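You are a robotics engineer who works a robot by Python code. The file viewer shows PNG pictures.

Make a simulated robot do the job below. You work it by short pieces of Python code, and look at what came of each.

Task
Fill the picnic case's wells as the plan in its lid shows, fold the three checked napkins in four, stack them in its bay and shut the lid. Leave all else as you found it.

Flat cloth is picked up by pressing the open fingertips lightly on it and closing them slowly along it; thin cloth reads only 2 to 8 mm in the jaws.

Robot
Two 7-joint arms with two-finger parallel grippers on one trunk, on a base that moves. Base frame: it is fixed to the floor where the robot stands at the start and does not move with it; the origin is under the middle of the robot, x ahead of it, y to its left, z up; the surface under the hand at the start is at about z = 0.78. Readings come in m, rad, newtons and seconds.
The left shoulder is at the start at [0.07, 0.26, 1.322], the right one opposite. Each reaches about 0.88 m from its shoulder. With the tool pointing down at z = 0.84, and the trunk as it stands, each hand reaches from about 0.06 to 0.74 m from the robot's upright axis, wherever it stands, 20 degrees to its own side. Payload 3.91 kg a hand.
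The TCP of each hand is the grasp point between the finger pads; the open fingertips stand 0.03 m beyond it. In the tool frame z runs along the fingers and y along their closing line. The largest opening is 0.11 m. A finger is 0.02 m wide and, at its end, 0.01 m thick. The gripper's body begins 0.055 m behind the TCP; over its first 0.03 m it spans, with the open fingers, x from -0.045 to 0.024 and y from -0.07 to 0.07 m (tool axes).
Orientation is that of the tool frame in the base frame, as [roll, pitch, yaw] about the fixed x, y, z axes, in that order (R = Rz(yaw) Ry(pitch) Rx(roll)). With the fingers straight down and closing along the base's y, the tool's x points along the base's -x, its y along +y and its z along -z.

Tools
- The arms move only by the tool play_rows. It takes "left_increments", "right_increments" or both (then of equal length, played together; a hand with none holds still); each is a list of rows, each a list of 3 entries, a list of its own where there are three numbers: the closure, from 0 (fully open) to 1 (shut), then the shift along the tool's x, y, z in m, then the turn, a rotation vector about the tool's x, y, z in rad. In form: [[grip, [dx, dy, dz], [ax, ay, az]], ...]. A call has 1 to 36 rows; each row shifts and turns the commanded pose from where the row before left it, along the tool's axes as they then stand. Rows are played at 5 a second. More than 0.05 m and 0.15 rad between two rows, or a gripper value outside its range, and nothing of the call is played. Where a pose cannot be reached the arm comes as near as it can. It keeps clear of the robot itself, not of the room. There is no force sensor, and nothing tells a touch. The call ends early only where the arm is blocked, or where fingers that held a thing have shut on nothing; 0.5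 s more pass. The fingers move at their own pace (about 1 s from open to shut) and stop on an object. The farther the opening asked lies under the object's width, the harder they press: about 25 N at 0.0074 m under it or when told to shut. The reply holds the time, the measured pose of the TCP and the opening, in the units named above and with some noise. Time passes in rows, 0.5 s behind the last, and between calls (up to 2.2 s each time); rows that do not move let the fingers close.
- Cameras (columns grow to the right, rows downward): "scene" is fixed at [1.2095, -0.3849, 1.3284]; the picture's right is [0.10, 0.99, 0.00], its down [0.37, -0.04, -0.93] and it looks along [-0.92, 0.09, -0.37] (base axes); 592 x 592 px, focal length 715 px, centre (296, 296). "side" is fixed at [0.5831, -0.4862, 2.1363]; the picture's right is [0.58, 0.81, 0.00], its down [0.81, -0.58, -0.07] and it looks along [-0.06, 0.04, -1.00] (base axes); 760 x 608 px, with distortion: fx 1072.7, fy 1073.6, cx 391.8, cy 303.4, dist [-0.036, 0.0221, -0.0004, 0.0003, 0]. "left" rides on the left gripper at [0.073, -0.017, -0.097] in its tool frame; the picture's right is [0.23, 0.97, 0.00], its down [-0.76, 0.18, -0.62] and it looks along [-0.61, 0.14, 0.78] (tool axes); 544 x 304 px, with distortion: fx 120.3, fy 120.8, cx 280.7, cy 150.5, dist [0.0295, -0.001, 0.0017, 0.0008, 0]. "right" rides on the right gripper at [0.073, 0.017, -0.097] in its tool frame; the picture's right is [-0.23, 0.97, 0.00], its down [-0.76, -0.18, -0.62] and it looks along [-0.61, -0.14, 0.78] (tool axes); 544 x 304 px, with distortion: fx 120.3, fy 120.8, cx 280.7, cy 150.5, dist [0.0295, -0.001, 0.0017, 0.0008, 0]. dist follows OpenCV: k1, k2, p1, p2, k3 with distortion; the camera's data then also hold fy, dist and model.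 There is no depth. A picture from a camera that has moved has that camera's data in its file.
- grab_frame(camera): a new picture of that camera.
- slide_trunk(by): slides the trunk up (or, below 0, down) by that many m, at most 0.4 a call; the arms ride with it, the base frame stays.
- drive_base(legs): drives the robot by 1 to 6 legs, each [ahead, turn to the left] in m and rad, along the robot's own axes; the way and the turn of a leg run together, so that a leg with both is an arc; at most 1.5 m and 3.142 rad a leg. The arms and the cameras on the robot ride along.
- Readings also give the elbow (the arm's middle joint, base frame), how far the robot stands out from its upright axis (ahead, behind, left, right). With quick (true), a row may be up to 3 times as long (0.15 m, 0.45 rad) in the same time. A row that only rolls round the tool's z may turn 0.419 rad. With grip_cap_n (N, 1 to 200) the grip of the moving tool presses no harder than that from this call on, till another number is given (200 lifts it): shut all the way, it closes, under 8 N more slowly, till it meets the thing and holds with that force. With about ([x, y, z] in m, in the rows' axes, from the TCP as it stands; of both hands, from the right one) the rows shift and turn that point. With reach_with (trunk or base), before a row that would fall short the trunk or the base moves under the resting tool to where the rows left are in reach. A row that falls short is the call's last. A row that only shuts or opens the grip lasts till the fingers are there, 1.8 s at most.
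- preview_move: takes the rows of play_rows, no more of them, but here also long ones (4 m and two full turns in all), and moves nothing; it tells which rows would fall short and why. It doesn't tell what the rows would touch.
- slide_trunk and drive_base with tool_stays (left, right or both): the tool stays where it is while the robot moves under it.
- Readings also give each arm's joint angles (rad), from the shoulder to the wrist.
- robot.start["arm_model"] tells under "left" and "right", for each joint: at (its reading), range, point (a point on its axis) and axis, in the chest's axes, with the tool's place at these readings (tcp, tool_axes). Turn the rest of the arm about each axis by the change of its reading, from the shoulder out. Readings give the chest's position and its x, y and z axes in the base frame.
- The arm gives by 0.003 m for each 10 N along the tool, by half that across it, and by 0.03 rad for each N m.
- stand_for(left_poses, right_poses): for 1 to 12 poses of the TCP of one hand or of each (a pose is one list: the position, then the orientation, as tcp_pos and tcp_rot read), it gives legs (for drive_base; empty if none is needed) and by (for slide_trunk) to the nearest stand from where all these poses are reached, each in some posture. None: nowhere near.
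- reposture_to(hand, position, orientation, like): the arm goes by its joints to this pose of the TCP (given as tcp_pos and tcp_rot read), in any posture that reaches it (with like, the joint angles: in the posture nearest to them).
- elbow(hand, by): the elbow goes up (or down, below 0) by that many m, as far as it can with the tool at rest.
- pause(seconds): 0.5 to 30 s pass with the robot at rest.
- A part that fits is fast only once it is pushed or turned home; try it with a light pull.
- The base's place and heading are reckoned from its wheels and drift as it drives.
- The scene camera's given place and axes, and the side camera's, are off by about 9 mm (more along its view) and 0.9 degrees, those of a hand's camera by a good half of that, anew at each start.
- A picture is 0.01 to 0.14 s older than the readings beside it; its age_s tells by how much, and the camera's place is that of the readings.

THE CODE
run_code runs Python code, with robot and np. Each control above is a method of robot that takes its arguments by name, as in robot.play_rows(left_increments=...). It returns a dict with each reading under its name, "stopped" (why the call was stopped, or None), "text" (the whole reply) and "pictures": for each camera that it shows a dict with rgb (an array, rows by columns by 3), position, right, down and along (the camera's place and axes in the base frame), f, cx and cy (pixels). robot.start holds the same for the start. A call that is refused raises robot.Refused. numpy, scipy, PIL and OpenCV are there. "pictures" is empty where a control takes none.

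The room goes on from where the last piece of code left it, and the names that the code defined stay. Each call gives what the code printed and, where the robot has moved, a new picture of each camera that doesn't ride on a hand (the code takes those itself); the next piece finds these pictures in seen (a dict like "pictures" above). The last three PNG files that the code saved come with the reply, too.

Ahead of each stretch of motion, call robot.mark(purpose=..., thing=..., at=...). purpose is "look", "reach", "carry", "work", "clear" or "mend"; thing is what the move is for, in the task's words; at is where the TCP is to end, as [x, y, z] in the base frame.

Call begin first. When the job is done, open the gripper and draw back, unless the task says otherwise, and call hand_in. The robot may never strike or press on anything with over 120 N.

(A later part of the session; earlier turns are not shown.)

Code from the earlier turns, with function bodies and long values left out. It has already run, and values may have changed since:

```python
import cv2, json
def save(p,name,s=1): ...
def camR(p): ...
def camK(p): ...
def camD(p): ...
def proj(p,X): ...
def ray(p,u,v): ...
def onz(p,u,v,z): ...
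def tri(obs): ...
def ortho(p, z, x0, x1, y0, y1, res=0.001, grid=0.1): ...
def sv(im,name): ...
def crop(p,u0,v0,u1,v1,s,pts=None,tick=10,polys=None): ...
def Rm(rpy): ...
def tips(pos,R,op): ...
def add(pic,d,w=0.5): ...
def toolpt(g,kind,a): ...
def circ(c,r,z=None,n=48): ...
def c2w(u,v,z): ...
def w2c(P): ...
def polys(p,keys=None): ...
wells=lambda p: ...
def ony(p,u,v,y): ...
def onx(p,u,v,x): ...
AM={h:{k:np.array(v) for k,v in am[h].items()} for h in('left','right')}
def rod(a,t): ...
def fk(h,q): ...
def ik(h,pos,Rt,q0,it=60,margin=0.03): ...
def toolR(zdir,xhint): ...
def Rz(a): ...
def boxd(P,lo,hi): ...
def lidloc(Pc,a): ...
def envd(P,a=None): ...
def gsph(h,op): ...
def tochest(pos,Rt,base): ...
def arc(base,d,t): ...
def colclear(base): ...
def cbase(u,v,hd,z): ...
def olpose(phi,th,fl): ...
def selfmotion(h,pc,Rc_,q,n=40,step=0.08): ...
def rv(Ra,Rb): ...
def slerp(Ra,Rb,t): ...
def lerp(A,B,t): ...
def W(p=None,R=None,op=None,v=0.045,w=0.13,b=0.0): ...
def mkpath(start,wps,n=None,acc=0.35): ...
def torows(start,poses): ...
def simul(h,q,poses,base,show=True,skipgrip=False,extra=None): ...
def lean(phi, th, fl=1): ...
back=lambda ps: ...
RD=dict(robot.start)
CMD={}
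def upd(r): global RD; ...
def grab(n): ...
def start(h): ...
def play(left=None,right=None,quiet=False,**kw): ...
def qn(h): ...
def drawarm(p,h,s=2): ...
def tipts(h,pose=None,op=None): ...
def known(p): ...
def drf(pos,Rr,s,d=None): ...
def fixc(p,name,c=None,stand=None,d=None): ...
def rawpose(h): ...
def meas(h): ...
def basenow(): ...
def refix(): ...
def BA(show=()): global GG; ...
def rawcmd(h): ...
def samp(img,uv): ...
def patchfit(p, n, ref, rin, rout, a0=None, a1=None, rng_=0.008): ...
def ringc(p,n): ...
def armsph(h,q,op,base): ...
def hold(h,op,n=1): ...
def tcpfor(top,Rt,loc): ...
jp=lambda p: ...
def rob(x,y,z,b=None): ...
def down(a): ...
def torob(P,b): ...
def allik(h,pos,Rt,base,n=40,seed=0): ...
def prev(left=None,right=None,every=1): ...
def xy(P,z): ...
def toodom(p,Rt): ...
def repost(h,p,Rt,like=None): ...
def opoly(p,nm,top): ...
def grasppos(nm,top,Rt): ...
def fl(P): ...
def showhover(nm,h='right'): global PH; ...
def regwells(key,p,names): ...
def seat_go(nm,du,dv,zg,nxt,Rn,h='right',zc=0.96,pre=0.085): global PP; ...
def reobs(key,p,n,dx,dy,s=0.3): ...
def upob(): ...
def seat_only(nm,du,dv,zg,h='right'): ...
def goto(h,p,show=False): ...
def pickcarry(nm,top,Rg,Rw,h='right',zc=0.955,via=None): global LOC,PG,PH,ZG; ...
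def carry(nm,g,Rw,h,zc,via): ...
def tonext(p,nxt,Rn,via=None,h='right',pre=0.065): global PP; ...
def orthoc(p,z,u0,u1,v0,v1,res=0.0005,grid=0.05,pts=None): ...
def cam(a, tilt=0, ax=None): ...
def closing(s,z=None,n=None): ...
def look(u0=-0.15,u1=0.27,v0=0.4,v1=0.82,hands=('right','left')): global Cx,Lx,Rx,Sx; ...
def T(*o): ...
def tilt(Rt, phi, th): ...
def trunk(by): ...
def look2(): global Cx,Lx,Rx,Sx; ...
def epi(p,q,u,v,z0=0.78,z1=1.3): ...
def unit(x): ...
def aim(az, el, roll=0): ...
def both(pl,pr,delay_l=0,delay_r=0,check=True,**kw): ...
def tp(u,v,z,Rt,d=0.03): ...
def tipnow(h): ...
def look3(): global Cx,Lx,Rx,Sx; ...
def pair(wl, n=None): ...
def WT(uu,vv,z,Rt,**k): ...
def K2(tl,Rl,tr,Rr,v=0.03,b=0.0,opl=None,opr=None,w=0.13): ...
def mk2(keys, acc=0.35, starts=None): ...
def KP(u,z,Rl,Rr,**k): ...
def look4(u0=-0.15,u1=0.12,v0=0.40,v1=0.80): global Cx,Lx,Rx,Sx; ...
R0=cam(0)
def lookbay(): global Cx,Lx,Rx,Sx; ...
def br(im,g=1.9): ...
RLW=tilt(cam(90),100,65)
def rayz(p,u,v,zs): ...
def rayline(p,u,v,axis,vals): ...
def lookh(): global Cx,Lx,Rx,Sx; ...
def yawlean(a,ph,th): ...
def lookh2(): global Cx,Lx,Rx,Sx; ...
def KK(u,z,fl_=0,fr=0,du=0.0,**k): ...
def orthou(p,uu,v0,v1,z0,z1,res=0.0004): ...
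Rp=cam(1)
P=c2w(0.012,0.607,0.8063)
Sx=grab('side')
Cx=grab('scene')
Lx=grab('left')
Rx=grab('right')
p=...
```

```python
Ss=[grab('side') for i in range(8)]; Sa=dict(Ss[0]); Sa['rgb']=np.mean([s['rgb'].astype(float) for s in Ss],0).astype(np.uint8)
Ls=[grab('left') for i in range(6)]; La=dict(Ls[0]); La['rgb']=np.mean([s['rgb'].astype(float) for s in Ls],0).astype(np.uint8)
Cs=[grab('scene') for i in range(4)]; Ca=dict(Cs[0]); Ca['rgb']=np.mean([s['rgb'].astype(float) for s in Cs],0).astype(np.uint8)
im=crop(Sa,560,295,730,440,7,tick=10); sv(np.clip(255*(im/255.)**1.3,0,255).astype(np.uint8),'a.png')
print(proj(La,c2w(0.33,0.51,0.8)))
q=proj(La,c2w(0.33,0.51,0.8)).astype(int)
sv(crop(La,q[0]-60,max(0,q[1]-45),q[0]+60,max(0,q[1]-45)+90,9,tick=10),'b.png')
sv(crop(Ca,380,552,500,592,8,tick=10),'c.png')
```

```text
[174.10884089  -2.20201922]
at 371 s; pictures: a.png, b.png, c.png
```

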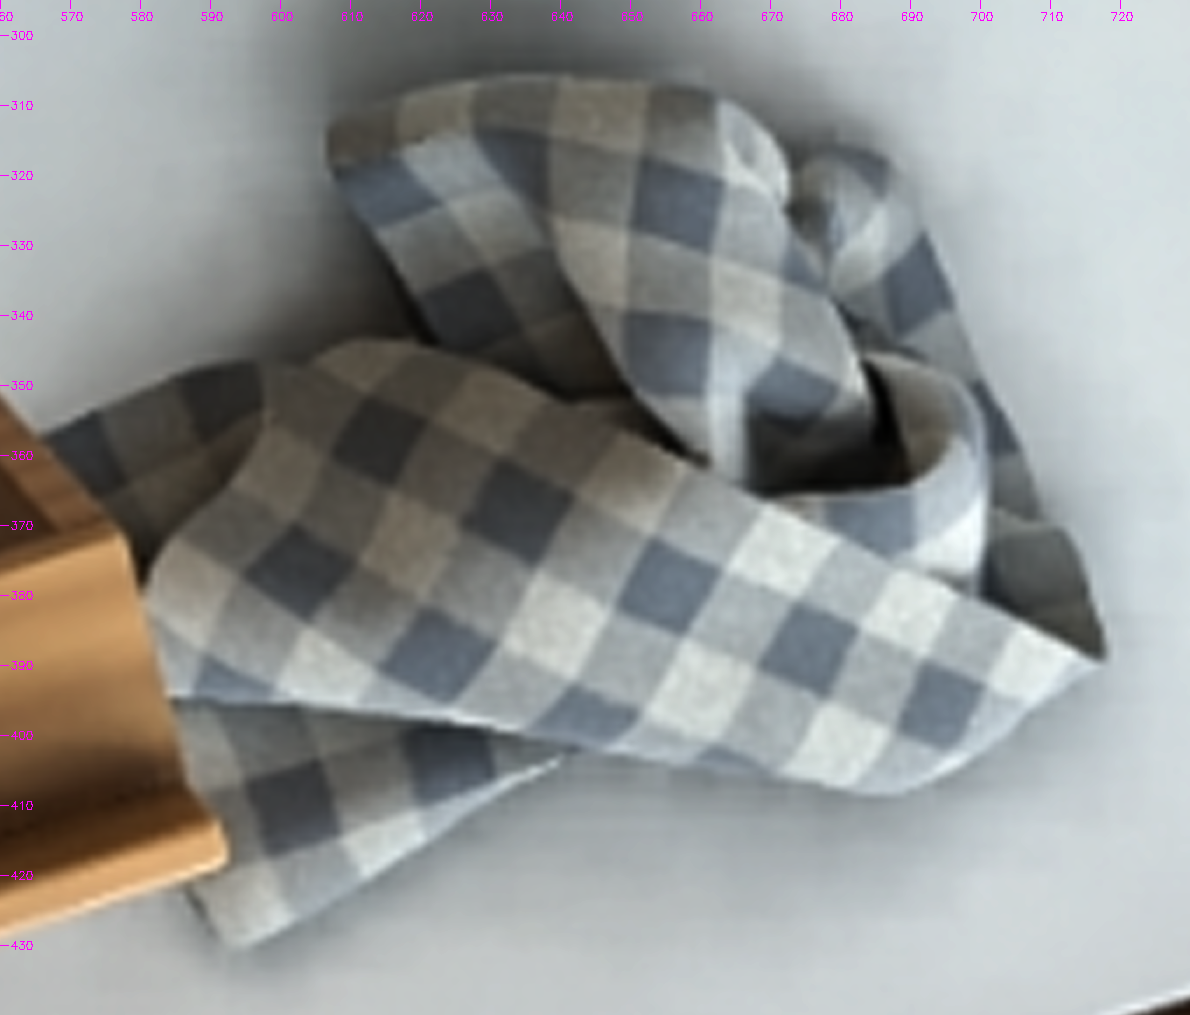

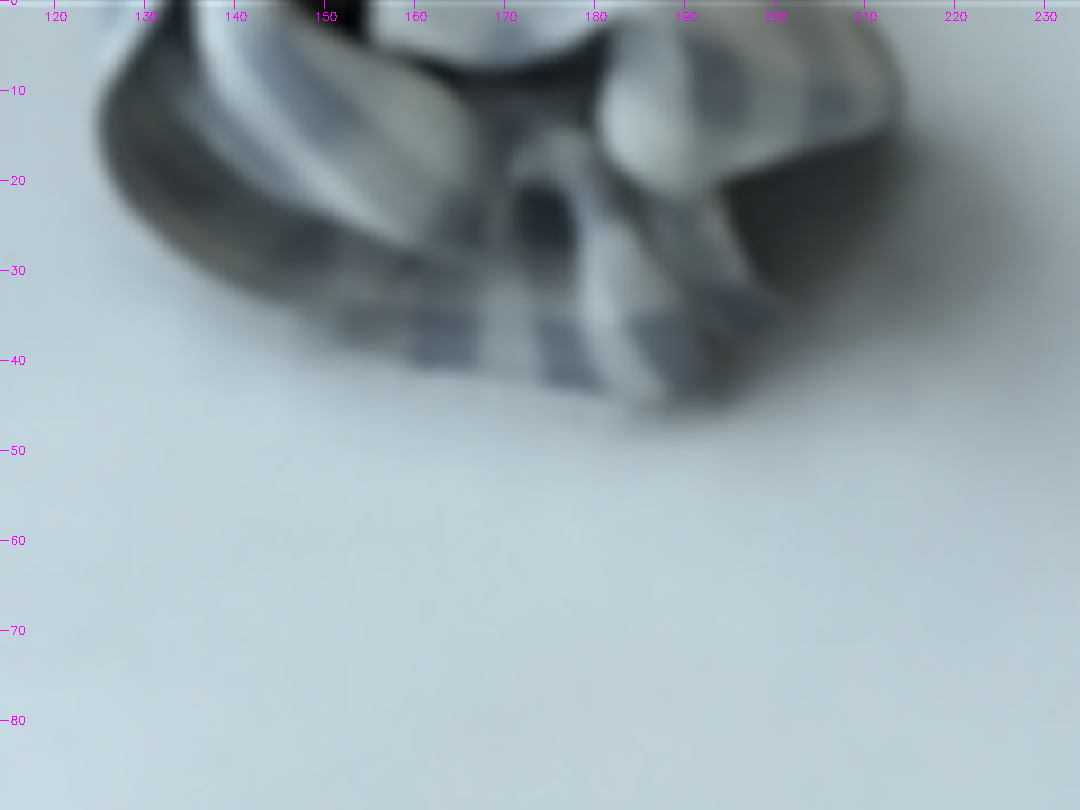

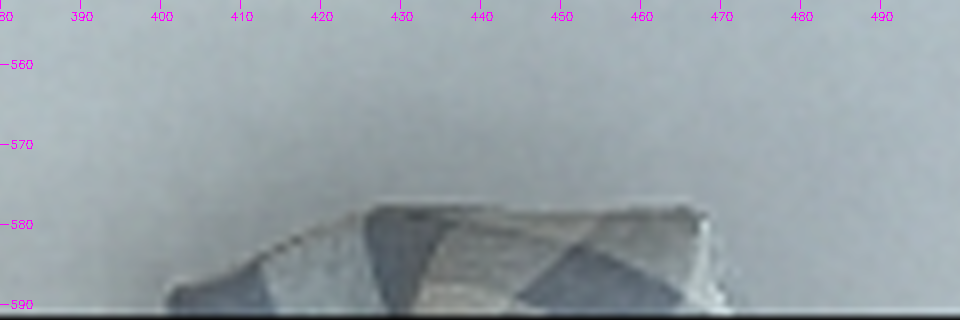

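```python
print(basenow())
```

```text
(np.float64(0.02179663381647637), np.float64(-0.026580581602443958), np.float64(-0.12477265104446118), np.float64(1.425))
at 371 s; pictures: none, as the robot has not moved
```

```python
b0=basenow()
for h,phis in(('right',(170,195,220)),('left',(180,160,140))):
  for phi in phis:
    for th in(30,55,70):
        Rt=lean(phi,th,1); P=tp(0.31,0.485,0.80,Rt); res=[]
        for dz in(0,-0.1,-0.2,-0.3):
            b=(b0[0],b0[1],b0[2],b0[3]+dz); s=allik(h,P,Rt,b,n=8)
            res.append('%.2f/%.2f'%(s[0][0],abs(s[0][1][3])) if s else '--')
        print(h,phi,th,res)
print(AM['right']['range'],AM['left']['range'])
```

```text
right 170 30 ['--', '0.45/0.77', '0.50/0.99', '0.36/1.16']
right 170 55 ['--', '0.46/0.87', '0.63/1.26', '0.50/1.45']
right 170 70 ['--', '0.32/0.69', '0.52/1.18', '0.46/1.47']
right 195 30 ['--', '0.57/0.85', '0.58/1.14', '0.46/1.31']
right 195 55 ['0.15/0.18', '0.27/1.08', '0.46/1.42', '0.76/1.64']
right 195 70 ['--', '0.10/0.96', '0.10/1.37', '0.10/1.63']
right 220 30 ['--', '0.63/0.84', '0.65/1.13', '0.47/1.28']
right 220 55 ['--', '0.45/1.02', '0.69/1.36', '0.89/1.59']
right 220 70 ['--', '0.28/0.91', '0.43/1.33', '0.64/1.60']
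left 180 30 ['--', '--', '--', '--']
left 180 55 ['--', '--', '0.08/0.75', '0.22/1.10']
left 180 70 ['--', '--', '0.03/0.62', '0.11/1.04']
left 160 30 ['--', '--', '--', '0.08/0.45']
left 160 55 ['--', '--', '0.27/0.90', '0.38/1.16']
left 160 70 ['--', '--', '0.19/0.88', '0.30/1.22']
left 140 30 ['--', '--', '--', '0.03/0.15']
left 140 55 ['--', '--', '0.35/0.79', '0.45/1.07']
left 140 70 ['--', '--', '0.38/0.75', '0.52/1.13']
[[-1.15192  2.96706]
 [-0.40143  2.56563]
 [-2.56563  2.56563]
 [ 0.03491  2.51327]
 [-1.46608  1.46608]
 [-2.00713  2.00713]
 [-3.00197  3.00197]] [[-1.15192  2.96706]
 [-0.40143  2.56563]
 [-2.56563  2.56563]
 [ 0.03491  2.51327]
 [-1.46608  1.46608]
 [-2.00713  2.00713]
 [-3.00197  3.00197]]
at 371 s; pictures: none, as the robot has not moved
```

```python
s=start('right')
pr=[(s[0],s[1],0.014),(tp(0.114,0.233,0.812,R0),R0,0.024)]
Rn=lean(190,42,1)
pr+=mkpath(pr[-1],[WT(0.114,0.225,0.832,R0,op=0.026,v=0.01,b=0.008),WT(0.114,0.222,0.865,R0,op=0.028,v=0.02,b=0.012),WT(0.11,0.30,0.93,tilt(R0,180,12),op=0.034,v=0.04,b=0.04),WT(0.13,0.44,0.97,lean(188,32,1),op=0.04,v=0.04,b=0.04),WT(0.20,0.485,0.985,Rn,op=0.04,v=0.03)])
pl=mkpath(start('left'),[W(c2w(0.08,0.79,1.05),RLW,op=0.036,v=0.02,w=0.1)])
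print(len(pl),len(pr))
q=simul('left',qn('left'),pl,basenow(),show=True); q=simul('right',qn('right'),pr,basenow(),show=True)
```

```text
33 16
0 [0.08  0.796 0.944] [ 1.22  0.55 -2.01  1.08 -0.53  0.71 -2.55] [0.    0.049 0.409 0.39  0.136 0.256 0.454]
3 [0.08  0.795 0.952] [ 1.22  0.54 -1.96  1.03 -0.63  0.77 -2.37] [0.    0.071 0.412 0.389 0.141 0.263 0.602]
6 [0.08  0.795 0.963] [ 1.21  0.52 -1.91  0.96 -0.74  0.85 -2.16] [0.    0.068 0.416 0.39  0.147 0.269 0.653]
9 [0.08  0.794 0.973] [ 1.2   0.5  -1.86  0.89 -0.84  0.92 -1.96] [0.    0.066 0.418 0.392 0.155 0.274 0.625]
12 [0.08  0.794 0.984] [ 1.18  0.48 -1.8   0.83 -0.94  0.97 -1.76] [0.    0.066 0.415 0.394 0.164 0.277 0.522]
15 [0.08  0.793 0.994] [ 1.16  0.48 -1.72  0.78 -1.05  1.   -1.56] [0.    0.067 0.413 0.398 0.175 0.28  0.418]
18 [0.08  0.792 1.005] [ 1.13  0.49 -1.6   0.75 -1.16  0.97 -1.36] [0.    0.069 0.412 0.403 0.186 0.284 0.309]
21 [0.08  0.792 1.015] [ 1.08  0.51 -1.41  0.76 -1.26  0.88 -1.13] [0.    0.08  0.411 0.408 0.198 0.289 0.203]
24 [0.08  0.791 1.026] [ 0.99  0.55 -1.17  0.83 -1.33  0.73 -0.85] [0.    0.104 0.412 0.412 0.211 0.295 0.132]
27 [0.08  0.791 1.036] [ 0.9   0.59 -0.94  0.94 -1.36  0.59 -0.5 ] [0.    0.118 0.414 0.415 0.216 0.303 0.111]
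30 [0.08  0.79  1.046] [ 0.81  0.61 -0.77  1.07 -1.35  0.47 -0.15] [0.    0.108 0.416 0.418 0.223 0.312 0.114]
32 [0.08 0.79 1.05] [ 0.78  0.62 -0.72  1.12 -1.35  0.43 -0.01] [0.    0.07  0.417 0.419 0.227 0.315 0.117]
left n=33 maxerr 0.0002 dq 0.12 lid 0.409 case 0.389 table 0.136 arm 0.256 jm 0.11
0 [0.114 0.235 0.841] [ 1.12  0.63 -2.01  1.32 -0.8  -0.19 -0.68] [ 0.     0.003  0.05  -0.029  0.03   0.11   0.558]
3 [0.114 0.226 0.86 ] [ 1.15  0.67 -2.    1.38 -0.83 -0.2  -0.67] [ 0.     0.033  0.056 -0.01   0.049  0.117  0.561]
6 [0.11  0.25  0.918] [ 1.25  0.72 -1.97  1.63 -0.92 -0.34 -0.52] [0.    0.123 0.088 0.048 0.107 0.156 0.541]
9 [0.107 0.347 0.972] [ 1.31  0.56 -1.95  1.86 -1.05 -0.67 -0.2 ] [0.    0.106 0.135 0.101 0.16  0.209 0.415]
12 [0.13  0.444 0.997] [ 1.33  0.32 -1.96  1.81 -1.11 -0.92 -0.1 ] [0.    0.061 0.121 0.133 0.188 0.232 0.356]
15 [0.18  0.482 1.007] [ 1.35  0.27 -1.99  1.66 -0.9  -0.97 -0.3 ] [0.    0.044 0.098 0.157 0.2   0.213 0.563]
right n=16 maxerr 0.0001 dq 0.12 lid 0.050 case -0.029 table 0.030 arm 0.110 jm 0.34
at 371 s; pictures: none, as the robot has not moved
```

```python
robot.mark(purpose='clear',thing='red checked napkin',at=fl(pr[7][0]))
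def trunk2(by,stays=None):
    old={h:CMD[h] for h in CMD}; kw={} if stays is None else dict(tool_stays=stays)
    r=upd(robot.slide_trunk(by=float(by),**kw))
    if r['stopped']: print(r['text'])
    for h in('left','right'):
        m=meas(h); CMD[h]=(m[0],m[1],old[h][2] if h in old else m[2]); print(h,np.round(tipnow(h),4),RD[h+'_joint angles'])
    print('chest',RD['chest position'],RD['left_opening'],RD['right_opening'])
robot.mark(purpose='reach',thing='blue-grey checked napkin',at=fl(pr[-1][0]))
r=goto('right',pr)
if r and not r['stopped']:
    Sb=grab('side'); R1=grab('right')
    robot.mark(purpose='reach',thing='blue-grey checked napkin',at=fl(pr[-1][0]-[0,0,0.1]))
    trunk2(-0.10,'left')
    Sx=grab('side'); R2=grab('right'); Cx=grab('scene')
    sv(br(orthoc(Sx,0.805,-0.02,0.26,0.14,0.44,res=0.0003),1.3),'a.png')
    sv(crop(R1,195,10,375,150,6,tick=10),'b.png'); sv(crop(R2,195,10,375,150,6,tick=10),'c.png')
```

```text
right n=16 maxerr 0.0001 dq 0.12 lid 0.050 case -0.029 table 0.030 arm 0.110 jm 0.34
right at [ 0.5881 -0.2108  1.0082] case [0.1811 0.4807 1.0082] err mm [ 0.6 -1.1  0.9] rot [0.002 0.002 0.003] op 0.0389 q [1.346, 0.271, -1.988, 1.663, -0.897, -0.976, -0.305] elbow [0.07 0.23 1.33] chest z 1.4254
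left [0.0813 0.7757 0.921 ] [1.401, 0.686, -1.943, 1.361, -0.654, 0.625, -2.515]
right [0.2012 0.4841 0.8863] [1.358, 0.265, -2.004, 1.665, -0.897, -0.967, -0.29]
chest [0.0233, -0.0274, 1.3245] 0.0357 0.0389
at 377 s; pictures: scene, side, a.png, b.png, c.png
```

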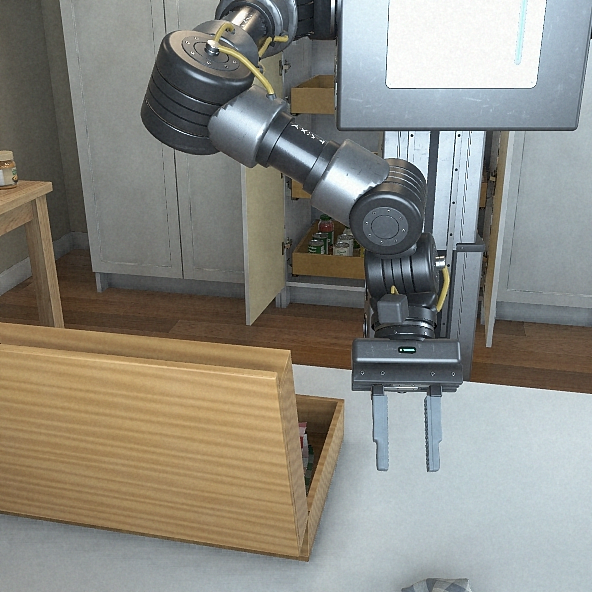

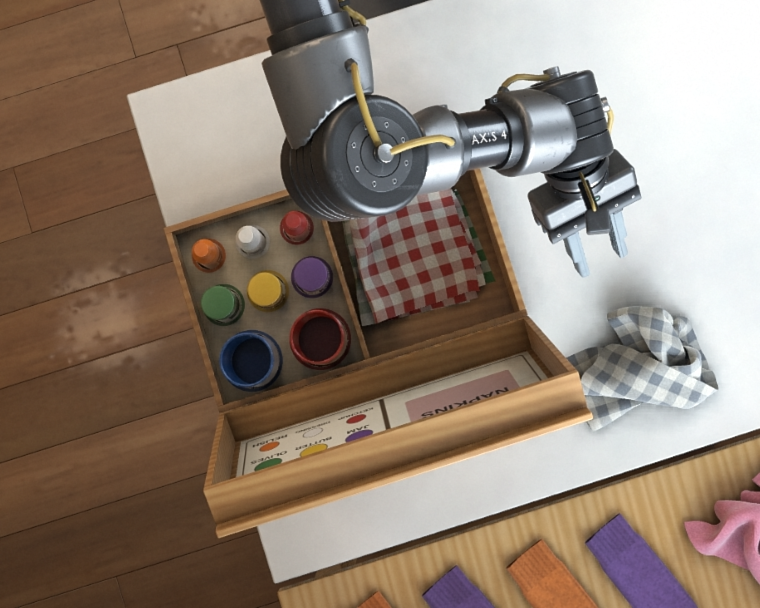

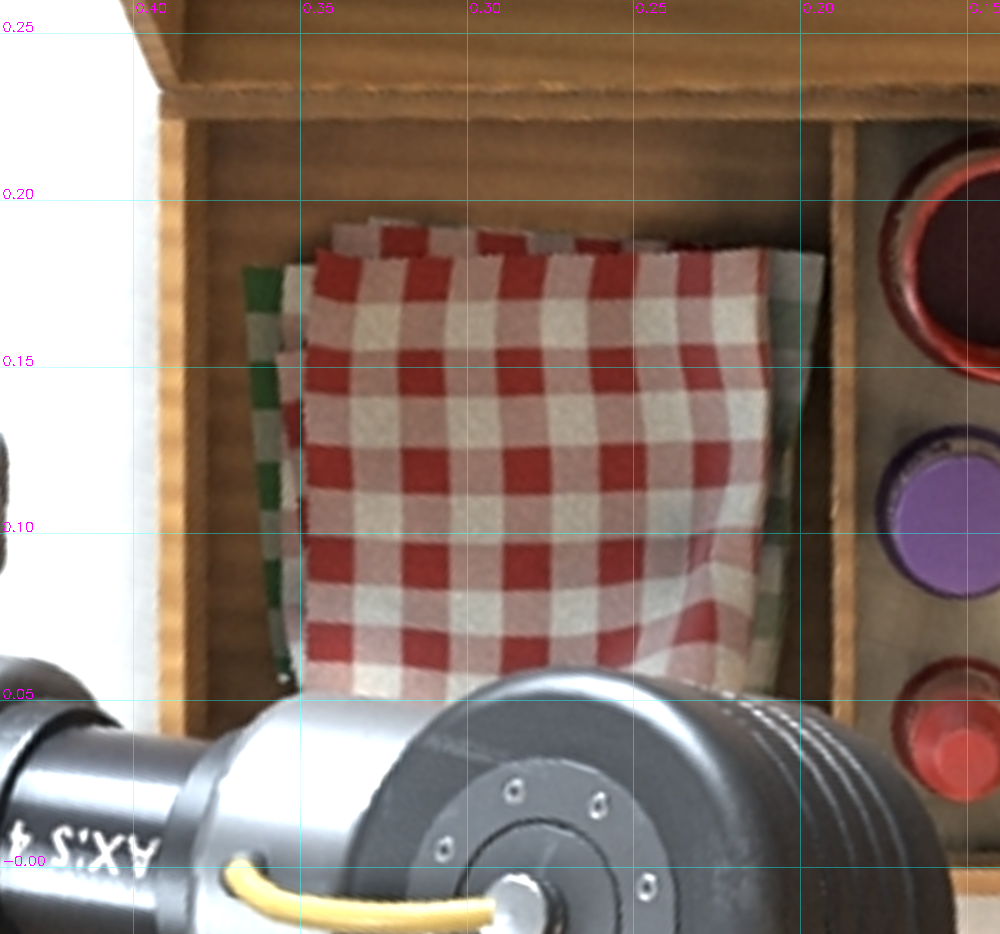

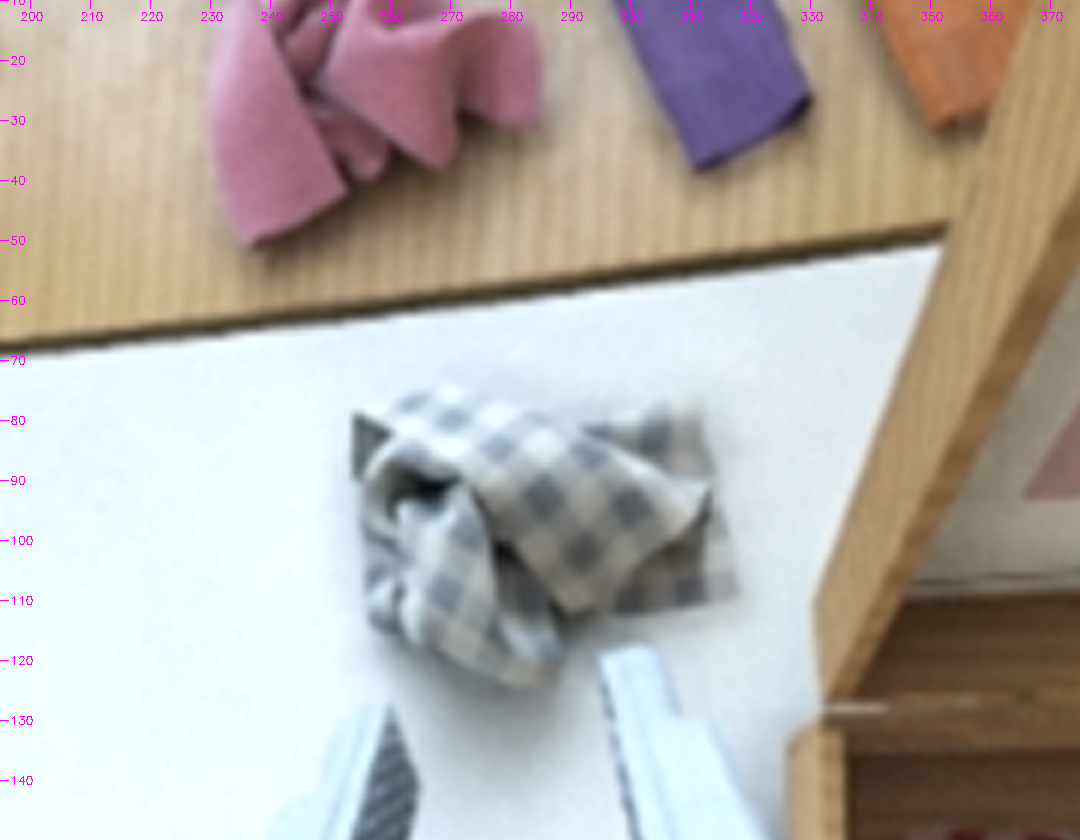

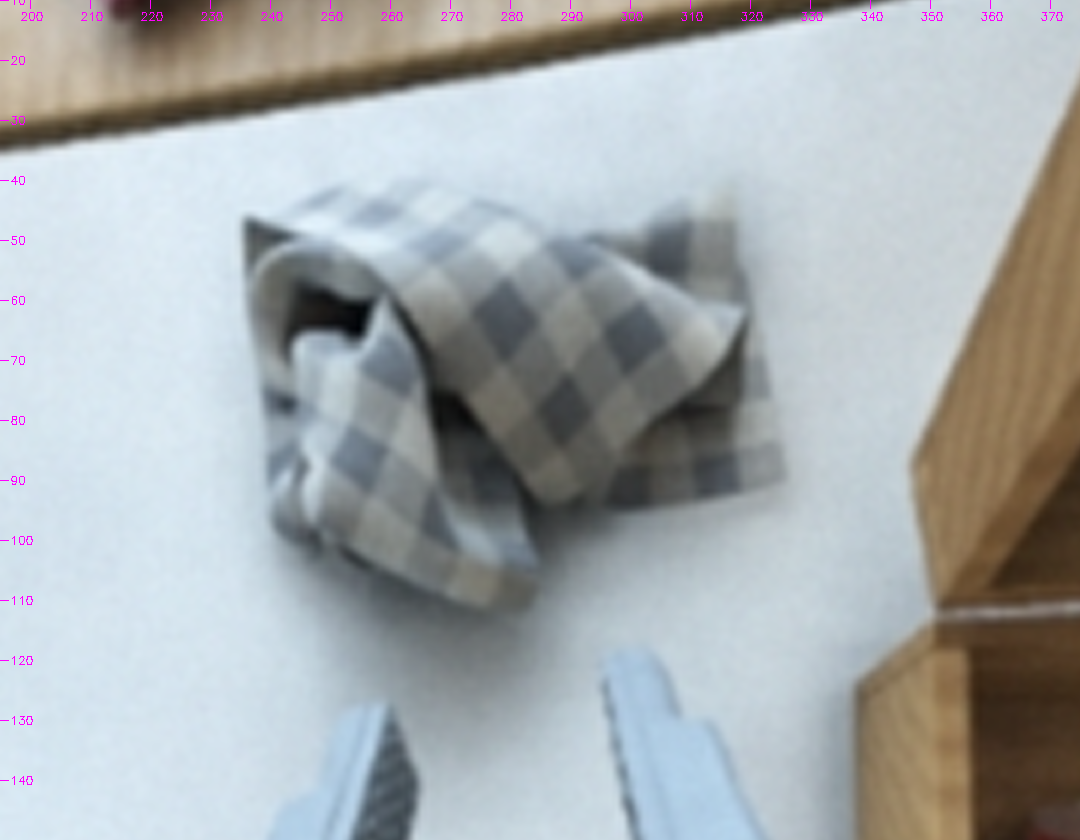

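```python
import linecache
fn=KK.__code__.co_filename; print(fn)
ks_=[k for k in linecache.cache if k.startswith(fn[:5])]
print(len(ks_),ks_[:3],ks_[-3:])
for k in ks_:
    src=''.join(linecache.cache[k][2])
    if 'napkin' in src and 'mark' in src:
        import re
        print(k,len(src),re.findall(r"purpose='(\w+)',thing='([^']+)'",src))
```

```text
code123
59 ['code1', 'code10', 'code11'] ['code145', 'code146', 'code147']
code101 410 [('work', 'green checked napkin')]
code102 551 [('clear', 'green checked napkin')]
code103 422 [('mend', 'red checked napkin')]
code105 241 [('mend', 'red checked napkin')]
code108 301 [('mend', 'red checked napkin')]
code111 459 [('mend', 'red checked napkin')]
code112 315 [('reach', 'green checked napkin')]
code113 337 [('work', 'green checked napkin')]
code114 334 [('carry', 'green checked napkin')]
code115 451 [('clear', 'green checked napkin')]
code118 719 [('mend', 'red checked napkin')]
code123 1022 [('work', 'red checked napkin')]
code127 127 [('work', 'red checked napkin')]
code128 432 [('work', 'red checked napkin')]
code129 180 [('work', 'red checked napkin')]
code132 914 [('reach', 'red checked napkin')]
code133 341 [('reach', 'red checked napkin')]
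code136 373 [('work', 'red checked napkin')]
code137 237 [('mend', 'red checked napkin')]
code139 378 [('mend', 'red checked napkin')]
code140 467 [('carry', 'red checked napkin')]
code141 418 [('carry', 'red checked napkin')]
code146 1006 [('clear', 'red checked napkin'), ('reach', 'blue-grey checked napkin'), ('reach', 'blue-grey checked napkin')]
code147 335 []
at 377 s; pictures: none, as the robot has not moved
```

```python
def avg(name,n=8):
    S=[grab(name) for i in range(n)]; A=dict(S[0]); A['rgb']=np.mean([s['rgb'].astype(float) for s in S],0).round().astype(np.uint8); return A
def sharp(im,s=10,k=1.2):
    b=cv2.GaussianBlur(im.astype(np.float32),(0,0),s); return np.clip(im+k*(im-b),0,255).astype(np.uint8)
Ra=avg('right'); La=avg('left'); Sa=avg('side')
sv(sharp(crop(Ra,228,60,298,120,16,tick=5),20),'a.png')
sv(sharp(br(crop(La,145,0,220,55,16,tick=5),1.3),20),'b.png')
sv(sharp(crop(Sa,650,300,725,380,14,tick=5),14,0.8),'c.png')
```

```text
at 377 s; pictures: a.png, b.png, c.png
```

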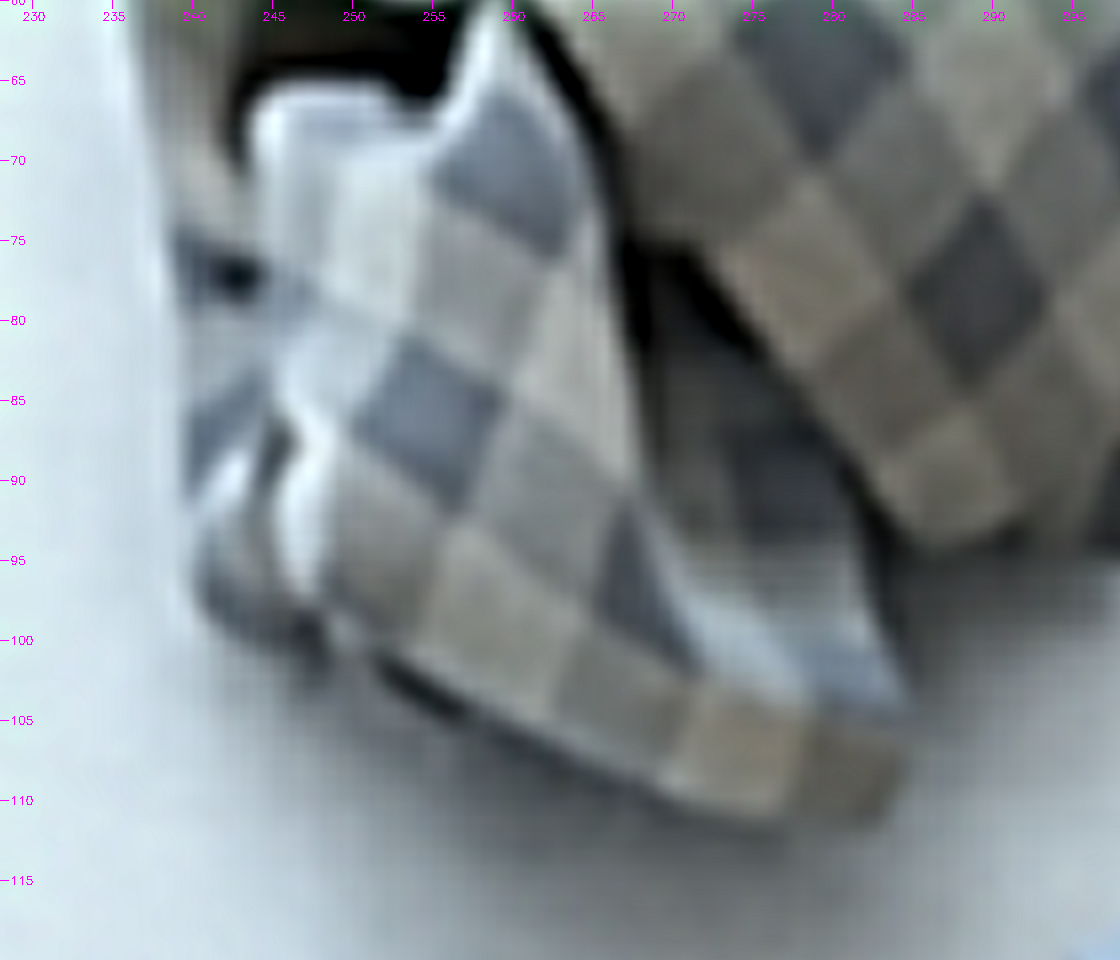

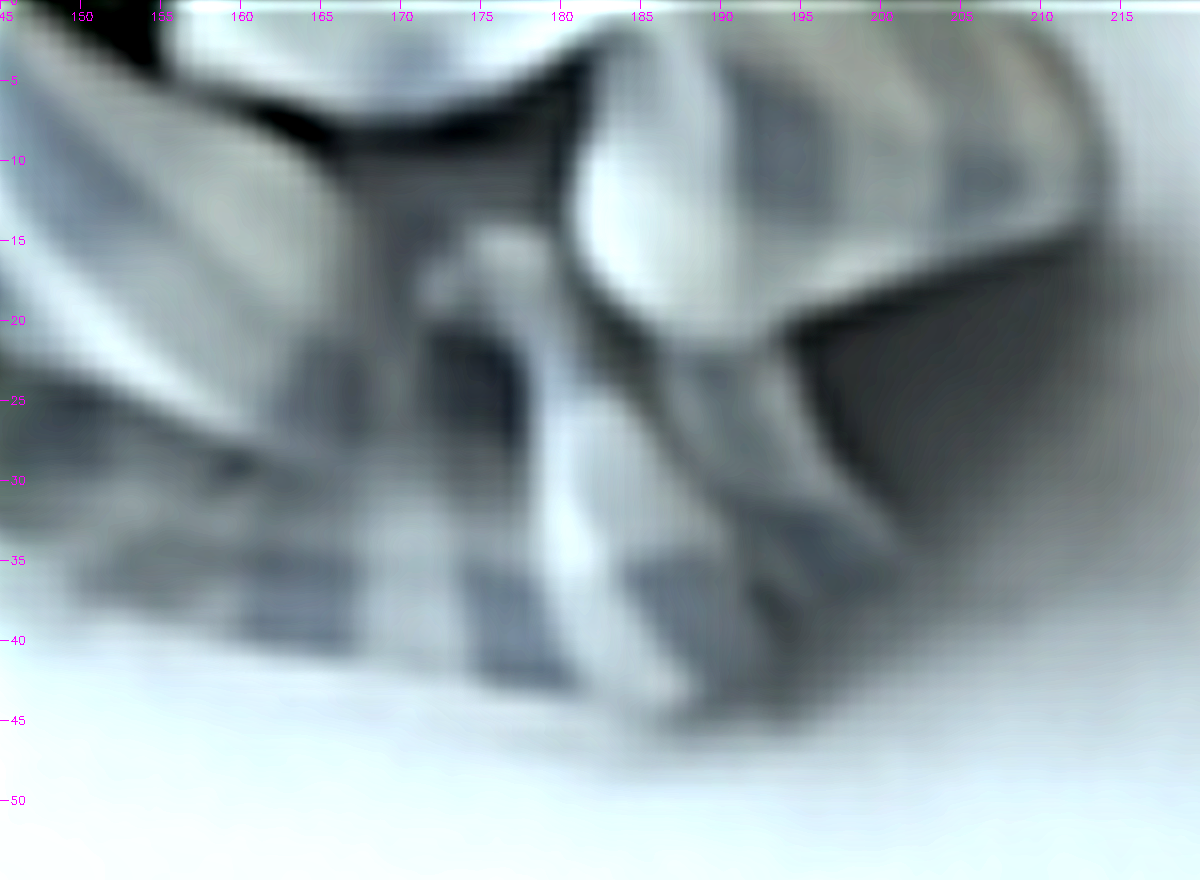

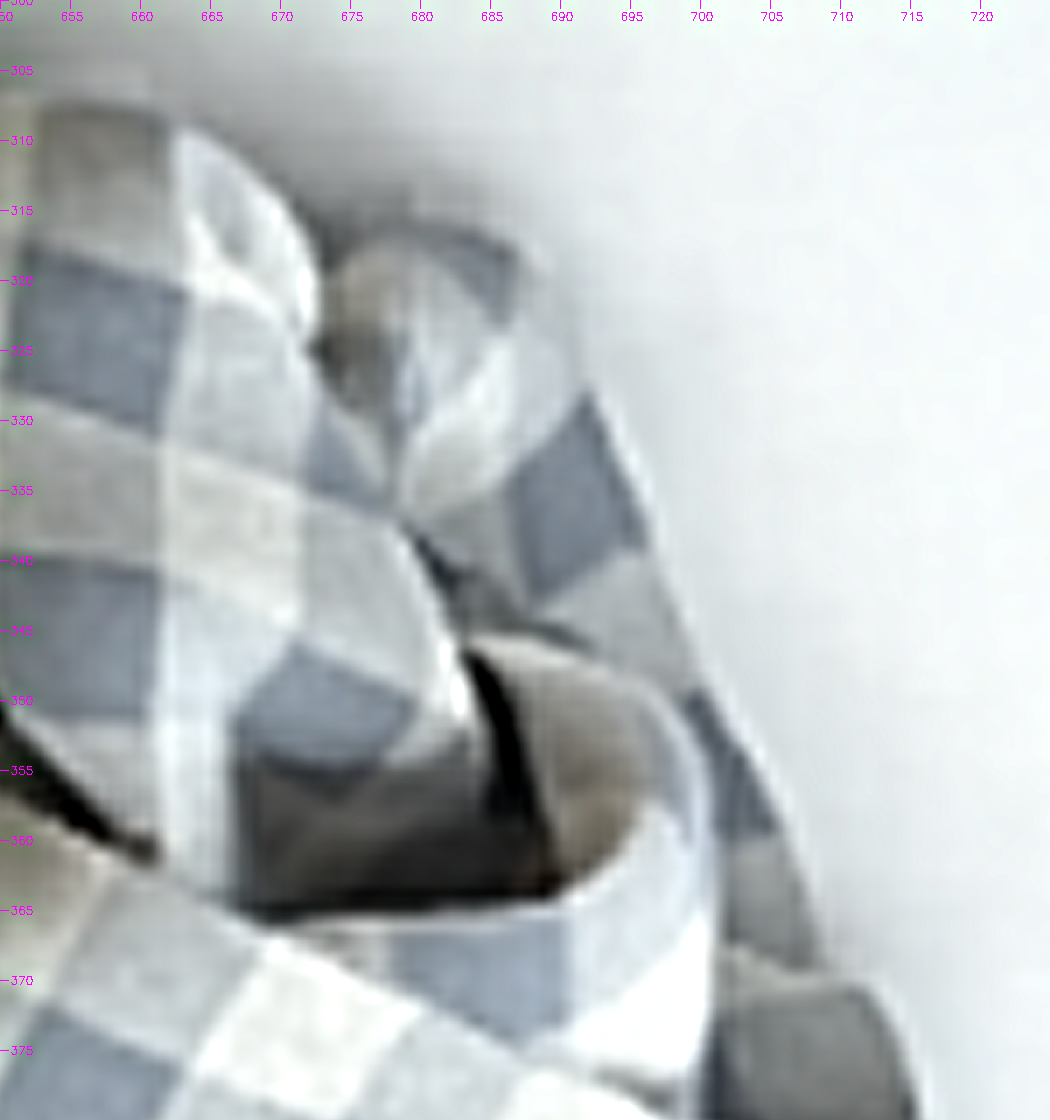

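```python
sv(sharp(br(crop(Ra,262,48,332,108,16,tick=5),1.5),20,0.9),'a.png')
sv(sharp(br(crop(Sa,572,332,657,402,13,tick=5),1.5),14,0.8),'b.png')
sv(sharp(br(crop(R1,270,82,325,120,20,tick=5),1.4),24,0.9),'c.png')
```

```text
at 377 s; pictures: a.png, b.png, c.png
```

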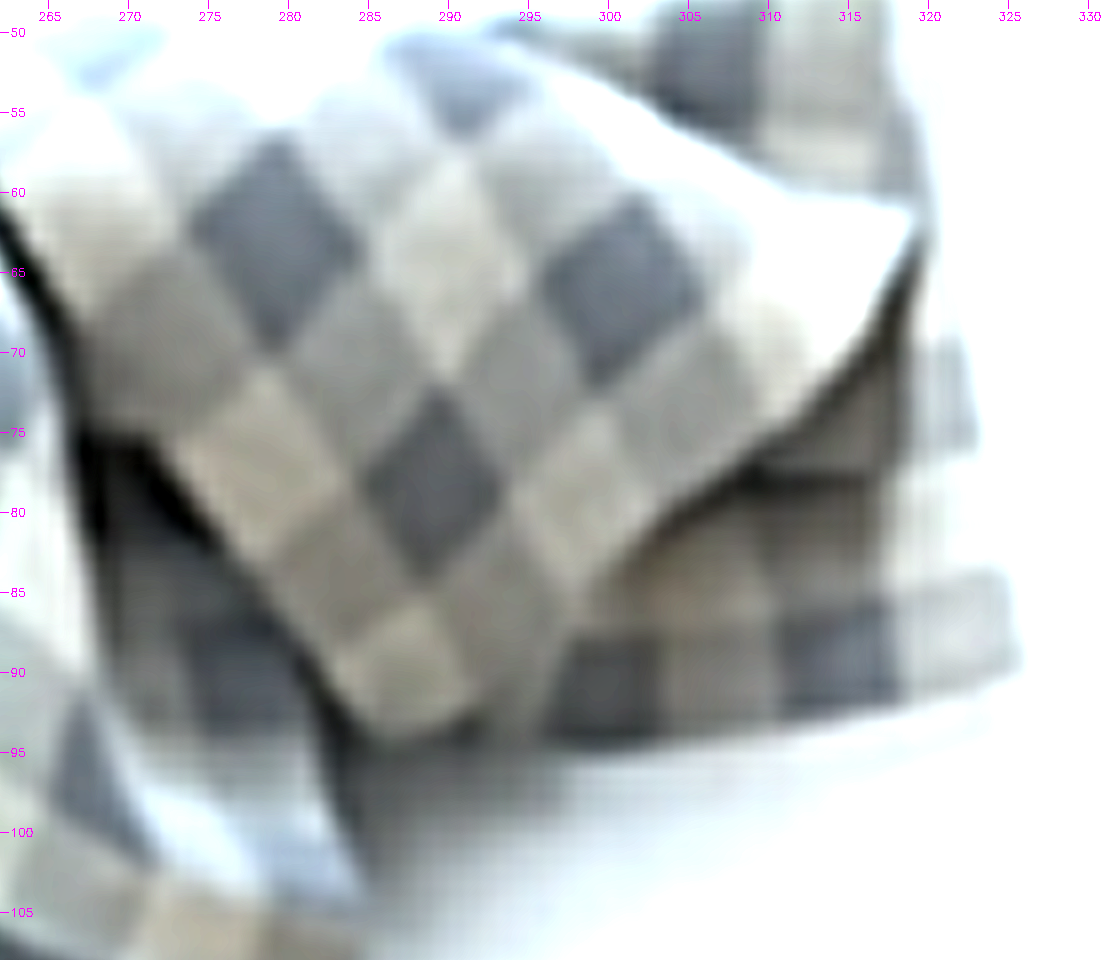

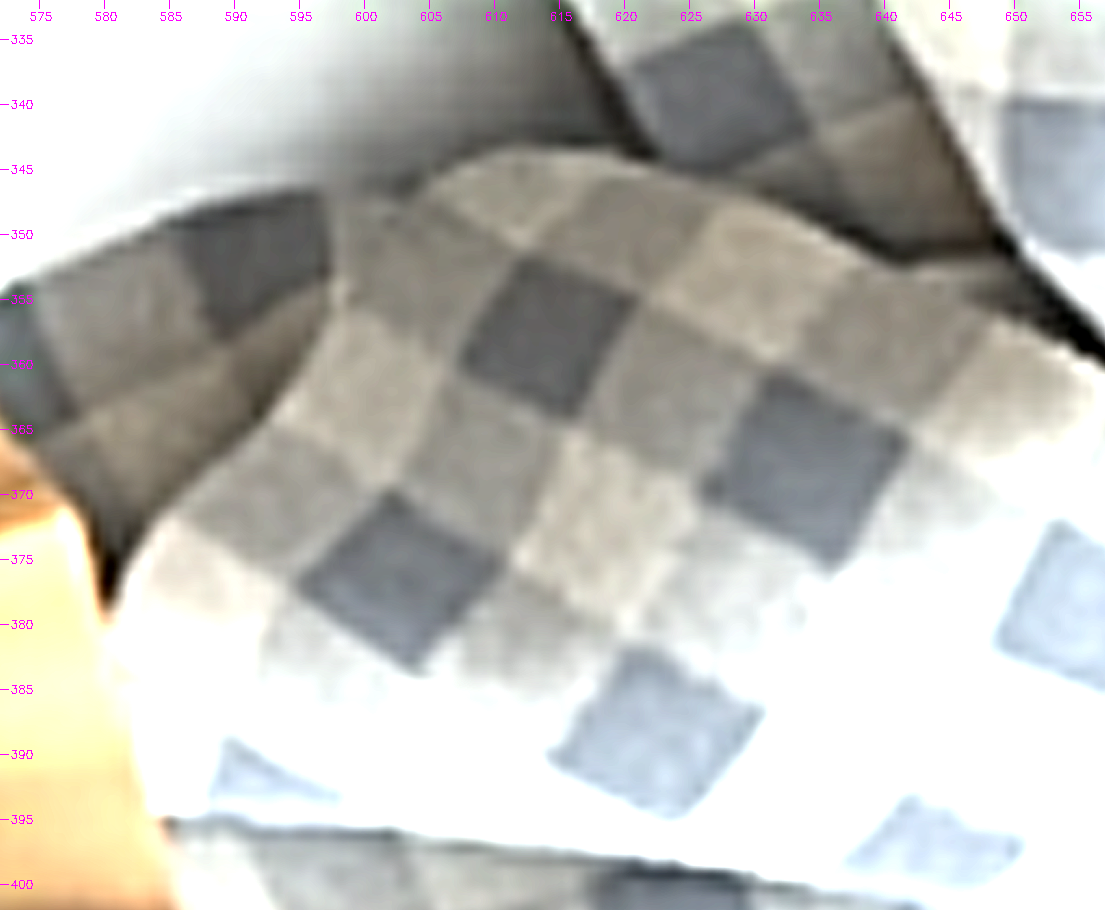

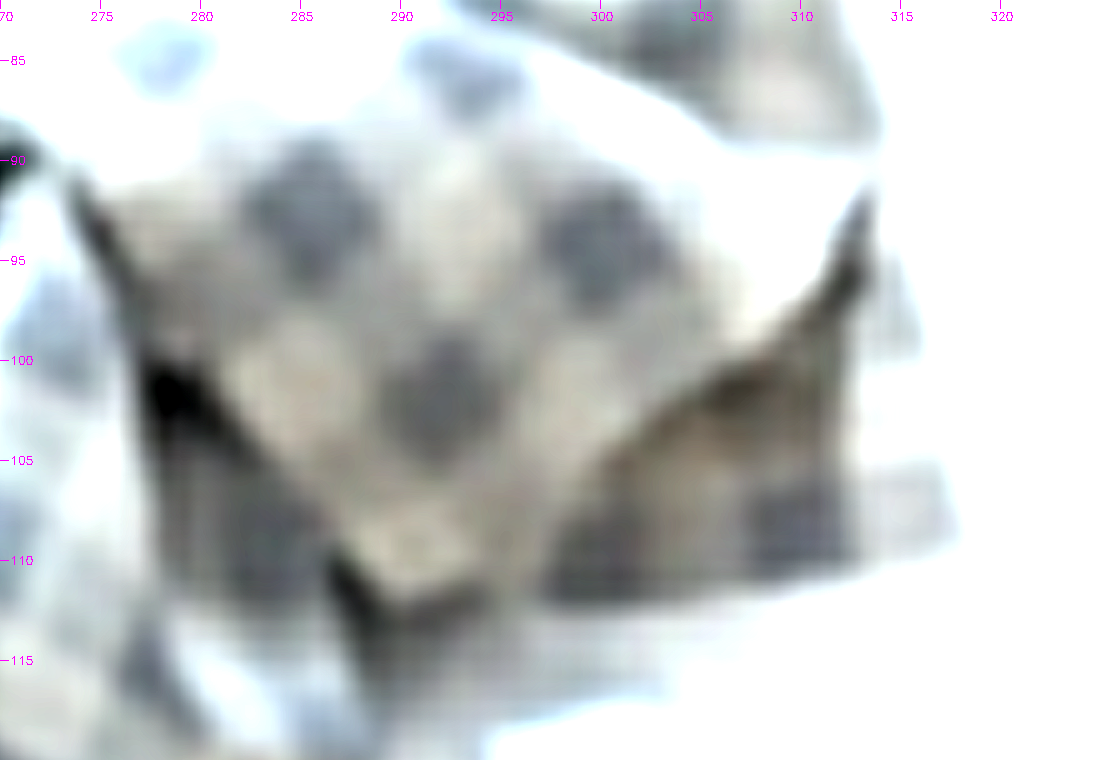

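```python
N={'11':((288.5,84.7),(612.3,351.3)),'22':((289.5,71.8),(616,365.3)),'21':((284.2,78.2),(621.3,355)),'12':((293.7,78.3),(607,361)),'01':((292,91),(604.3,347)),'10':((282.7,89.5),(618,344)),'00':((286,94.5),(610,343.3)),'31':((279,70.7),(631,360)),'13':((299.3,73),(602,369.3)),'02':((297.5,85),(598,355.7)),'03':((303,80),(593.5,364.5)),'04':((310,75.5),(585.7,371)),'20':((278.5,84),(626.5,346.5)),'30':((272,75.5),(638,352)),'33':((290.5,57),(620.5,381)),
'tube1':((284.5,104.5),(607.5,319)),'tube2':((278.3,104.5),(617.5,314.7)),'tube3':((271.5,102.5),(627.5,314)),'tubeh':((281,93.5),(613.5,328.5)),'tubeg':((273,86.5),(634,342.5)),'Adark':((297,88),(597.5,353)),'Adark2':((303.5,94.5),(585,348.5)),'t4':((256.5,92.5),(650.5,318)),'t5':((260,85.3),(649.7,328.5))}
NP={}
for k,(a,b) in N.items():
    print(k,end=' '); NP[k]=w2c(T((Ra,*a),(Sa,*b)))
T((Ra,325.8,90),(R1,318,109)); print(np.round(w2c(onz(Ra,325.8,90,0.781)),4))
```

```text
11 [0.3075 0.4793 0.7997] [[-0.2, -0.0], [-0.3, 0.0]]
22 [0.3248 0.4764 0.8099] [[-0.1, -0.0], [-0.1, 0.0]]
21 [0.3148 0.4865 0.8088] [[-0.2, -0.0], [-0.4, 0.1]]
12 [0.3168 0.4689 0.8026] [[-0.0, -0.0], [-0.0, 0.0]]
01 [0.2996 0.4731 0.7908] [[-0.2, -0.0], [-0.3, 0.0]]
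10 [0.3012 0.4903 0.7957] [[0.2, 0.0], [0.3, -0.0]]
00 [0.2979 0.4846 0.7818] [[0.5, 0.1], [0.9, -0.1]]
31 [0.3239 0.4946 0.8167] [[-0.1, -0.0], [-0.1, 0.0]]
13 [0.3244 0.459  0.8047] [[-0.3, -0.1], [-0.4, 0.0]]
02 [0.3075 0.4618 0.7957] [[0.1, 0.0], [0.1, -0.0]]
03 [0.3159 0.4522 0.7966] [[-0.3, -0.1], [-0.5, -0.0]]
04 [0.3204 0.4396 0.8008] [[-0.3, -0.1], [-0.6, -0.0]]
20 [0.307  0.4972 0.8053] [[0.1, 0.0], [0.1, -0.0]]
30 [0.3173 0.5069 0.8155] [[0.4, 0.0], [0.5, -0.2]]
33 [0.3442 0.4739 0.819 ] [[-0.1, -0.0], [-0.1, 0.0]]
tube1 [0.2676 0.4858 0.8041] [[0.1, 0.0], [0.2, -0.0]]
tube2 [0.2662 0.4975 0.8094] [[-0.3, -0.0], [-0.4, 0.1]]
tube3 [0.2692 0.5092 0.8127] [[-0.1, 0.0], [-0.1, 0.0]]
tubeh [0.281  0.4883 0.8183] [[1.2, 0.1], [1.8, -0.4]]
tubeg [0.3053 0.5085 0.8019] [[0.1, 0.0], [0.2, -0.1]]
Adark [0.3042 0.463  0.7914] [[0.0, 0.0], [0.0, -0.0]]
Adark2 [0.2942 0.4507 0.7843] [[-0.2, -0.1], [-0.3, -0.0]]
t4 [0.2821 0.532  0.8269] [[0.3, -0.1], [0.4, -0.2]]
t5 [0.294  0.5263 0.8272] [[-0.0, 0.0], [-0.1, 0.0]]
[0.3059 0.4056 0.772 ] [[-0.1, -0.0], [0.1, 0.0]]
[0.301  0.4073 0.781 ]
at 377 s; pictures: none, as the robot has not moved
```

```python
print('tip'); T((Ra,319.3,61.5),(R1,314,90.5)); T((Ra,311,60),(R1,306.5,89))
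print('14'); T((Ra,306.5,67),(Sa,594.7,377)); print('24'); T((Ra,301.7,60),(Sa,604,384)); print('23'); T((Ra,295.5,65.5),(Sa,611,375.3))
print('fold'); T((Ra,295,51),(Sa,612,397)); T((Ra,311,60),(Sa,587.5,394.5))
print('layer'); T((Ra,317,78),(R1,312,101.5)); T((Ra,319,69.5),(R1,313,94.5))
print(np.round(w2c(onz(Ra,317,78,0.783)),3),np.round(w2c(onz(Ra,310,56,0.783)),3))
sv(orthoc(Sa,0.81,0.24,0.42,0.38,0.56,res=0.0002,grid=0.02),'a.png')
sv(sharp(br(crop(Ra,285,35,335,100,16,tick=5),1.15),20,0.9),'b.png')
```

```text
tip
[0.3484 0.4204 0.7949] [[0.6, 0.0], [-0.4, -0.0]]
[0.3546 0.4377 0.7938] [[-0.7, -0.0], [0.5, 0.0]]
14
[0.3304 0.4464 0.8097] [[-0.3, -0.1], [-0.5, -0.0]]
24
[0.342  0.4546 0.8122] [[-0.1, -0.0], [-0.2, 0.0]]
23
[0.3344 0.4659 0.811 ] [[-0.3, -0.1], [-0.5, 0.0]]
fold
[0.3609 0.463  0.8096] [[1.8, 0.4], [2.8, -0.3]]
[0.3496 0.4354 0.7988] [[0.9, 0.3], [1.5, 0.1]]
layer
[0.3211 0.4245 0.7895] [[0.2, 0.0], [-0.2, -0.0]]
[0.3472 0.4194 0.7758] [[-0.2, -0.0], [0.1, 0.0]]
[0.325 0.424 0.783] [0.371 0.437 0.783]
at 377 s; pictures: a.png, b.png
```

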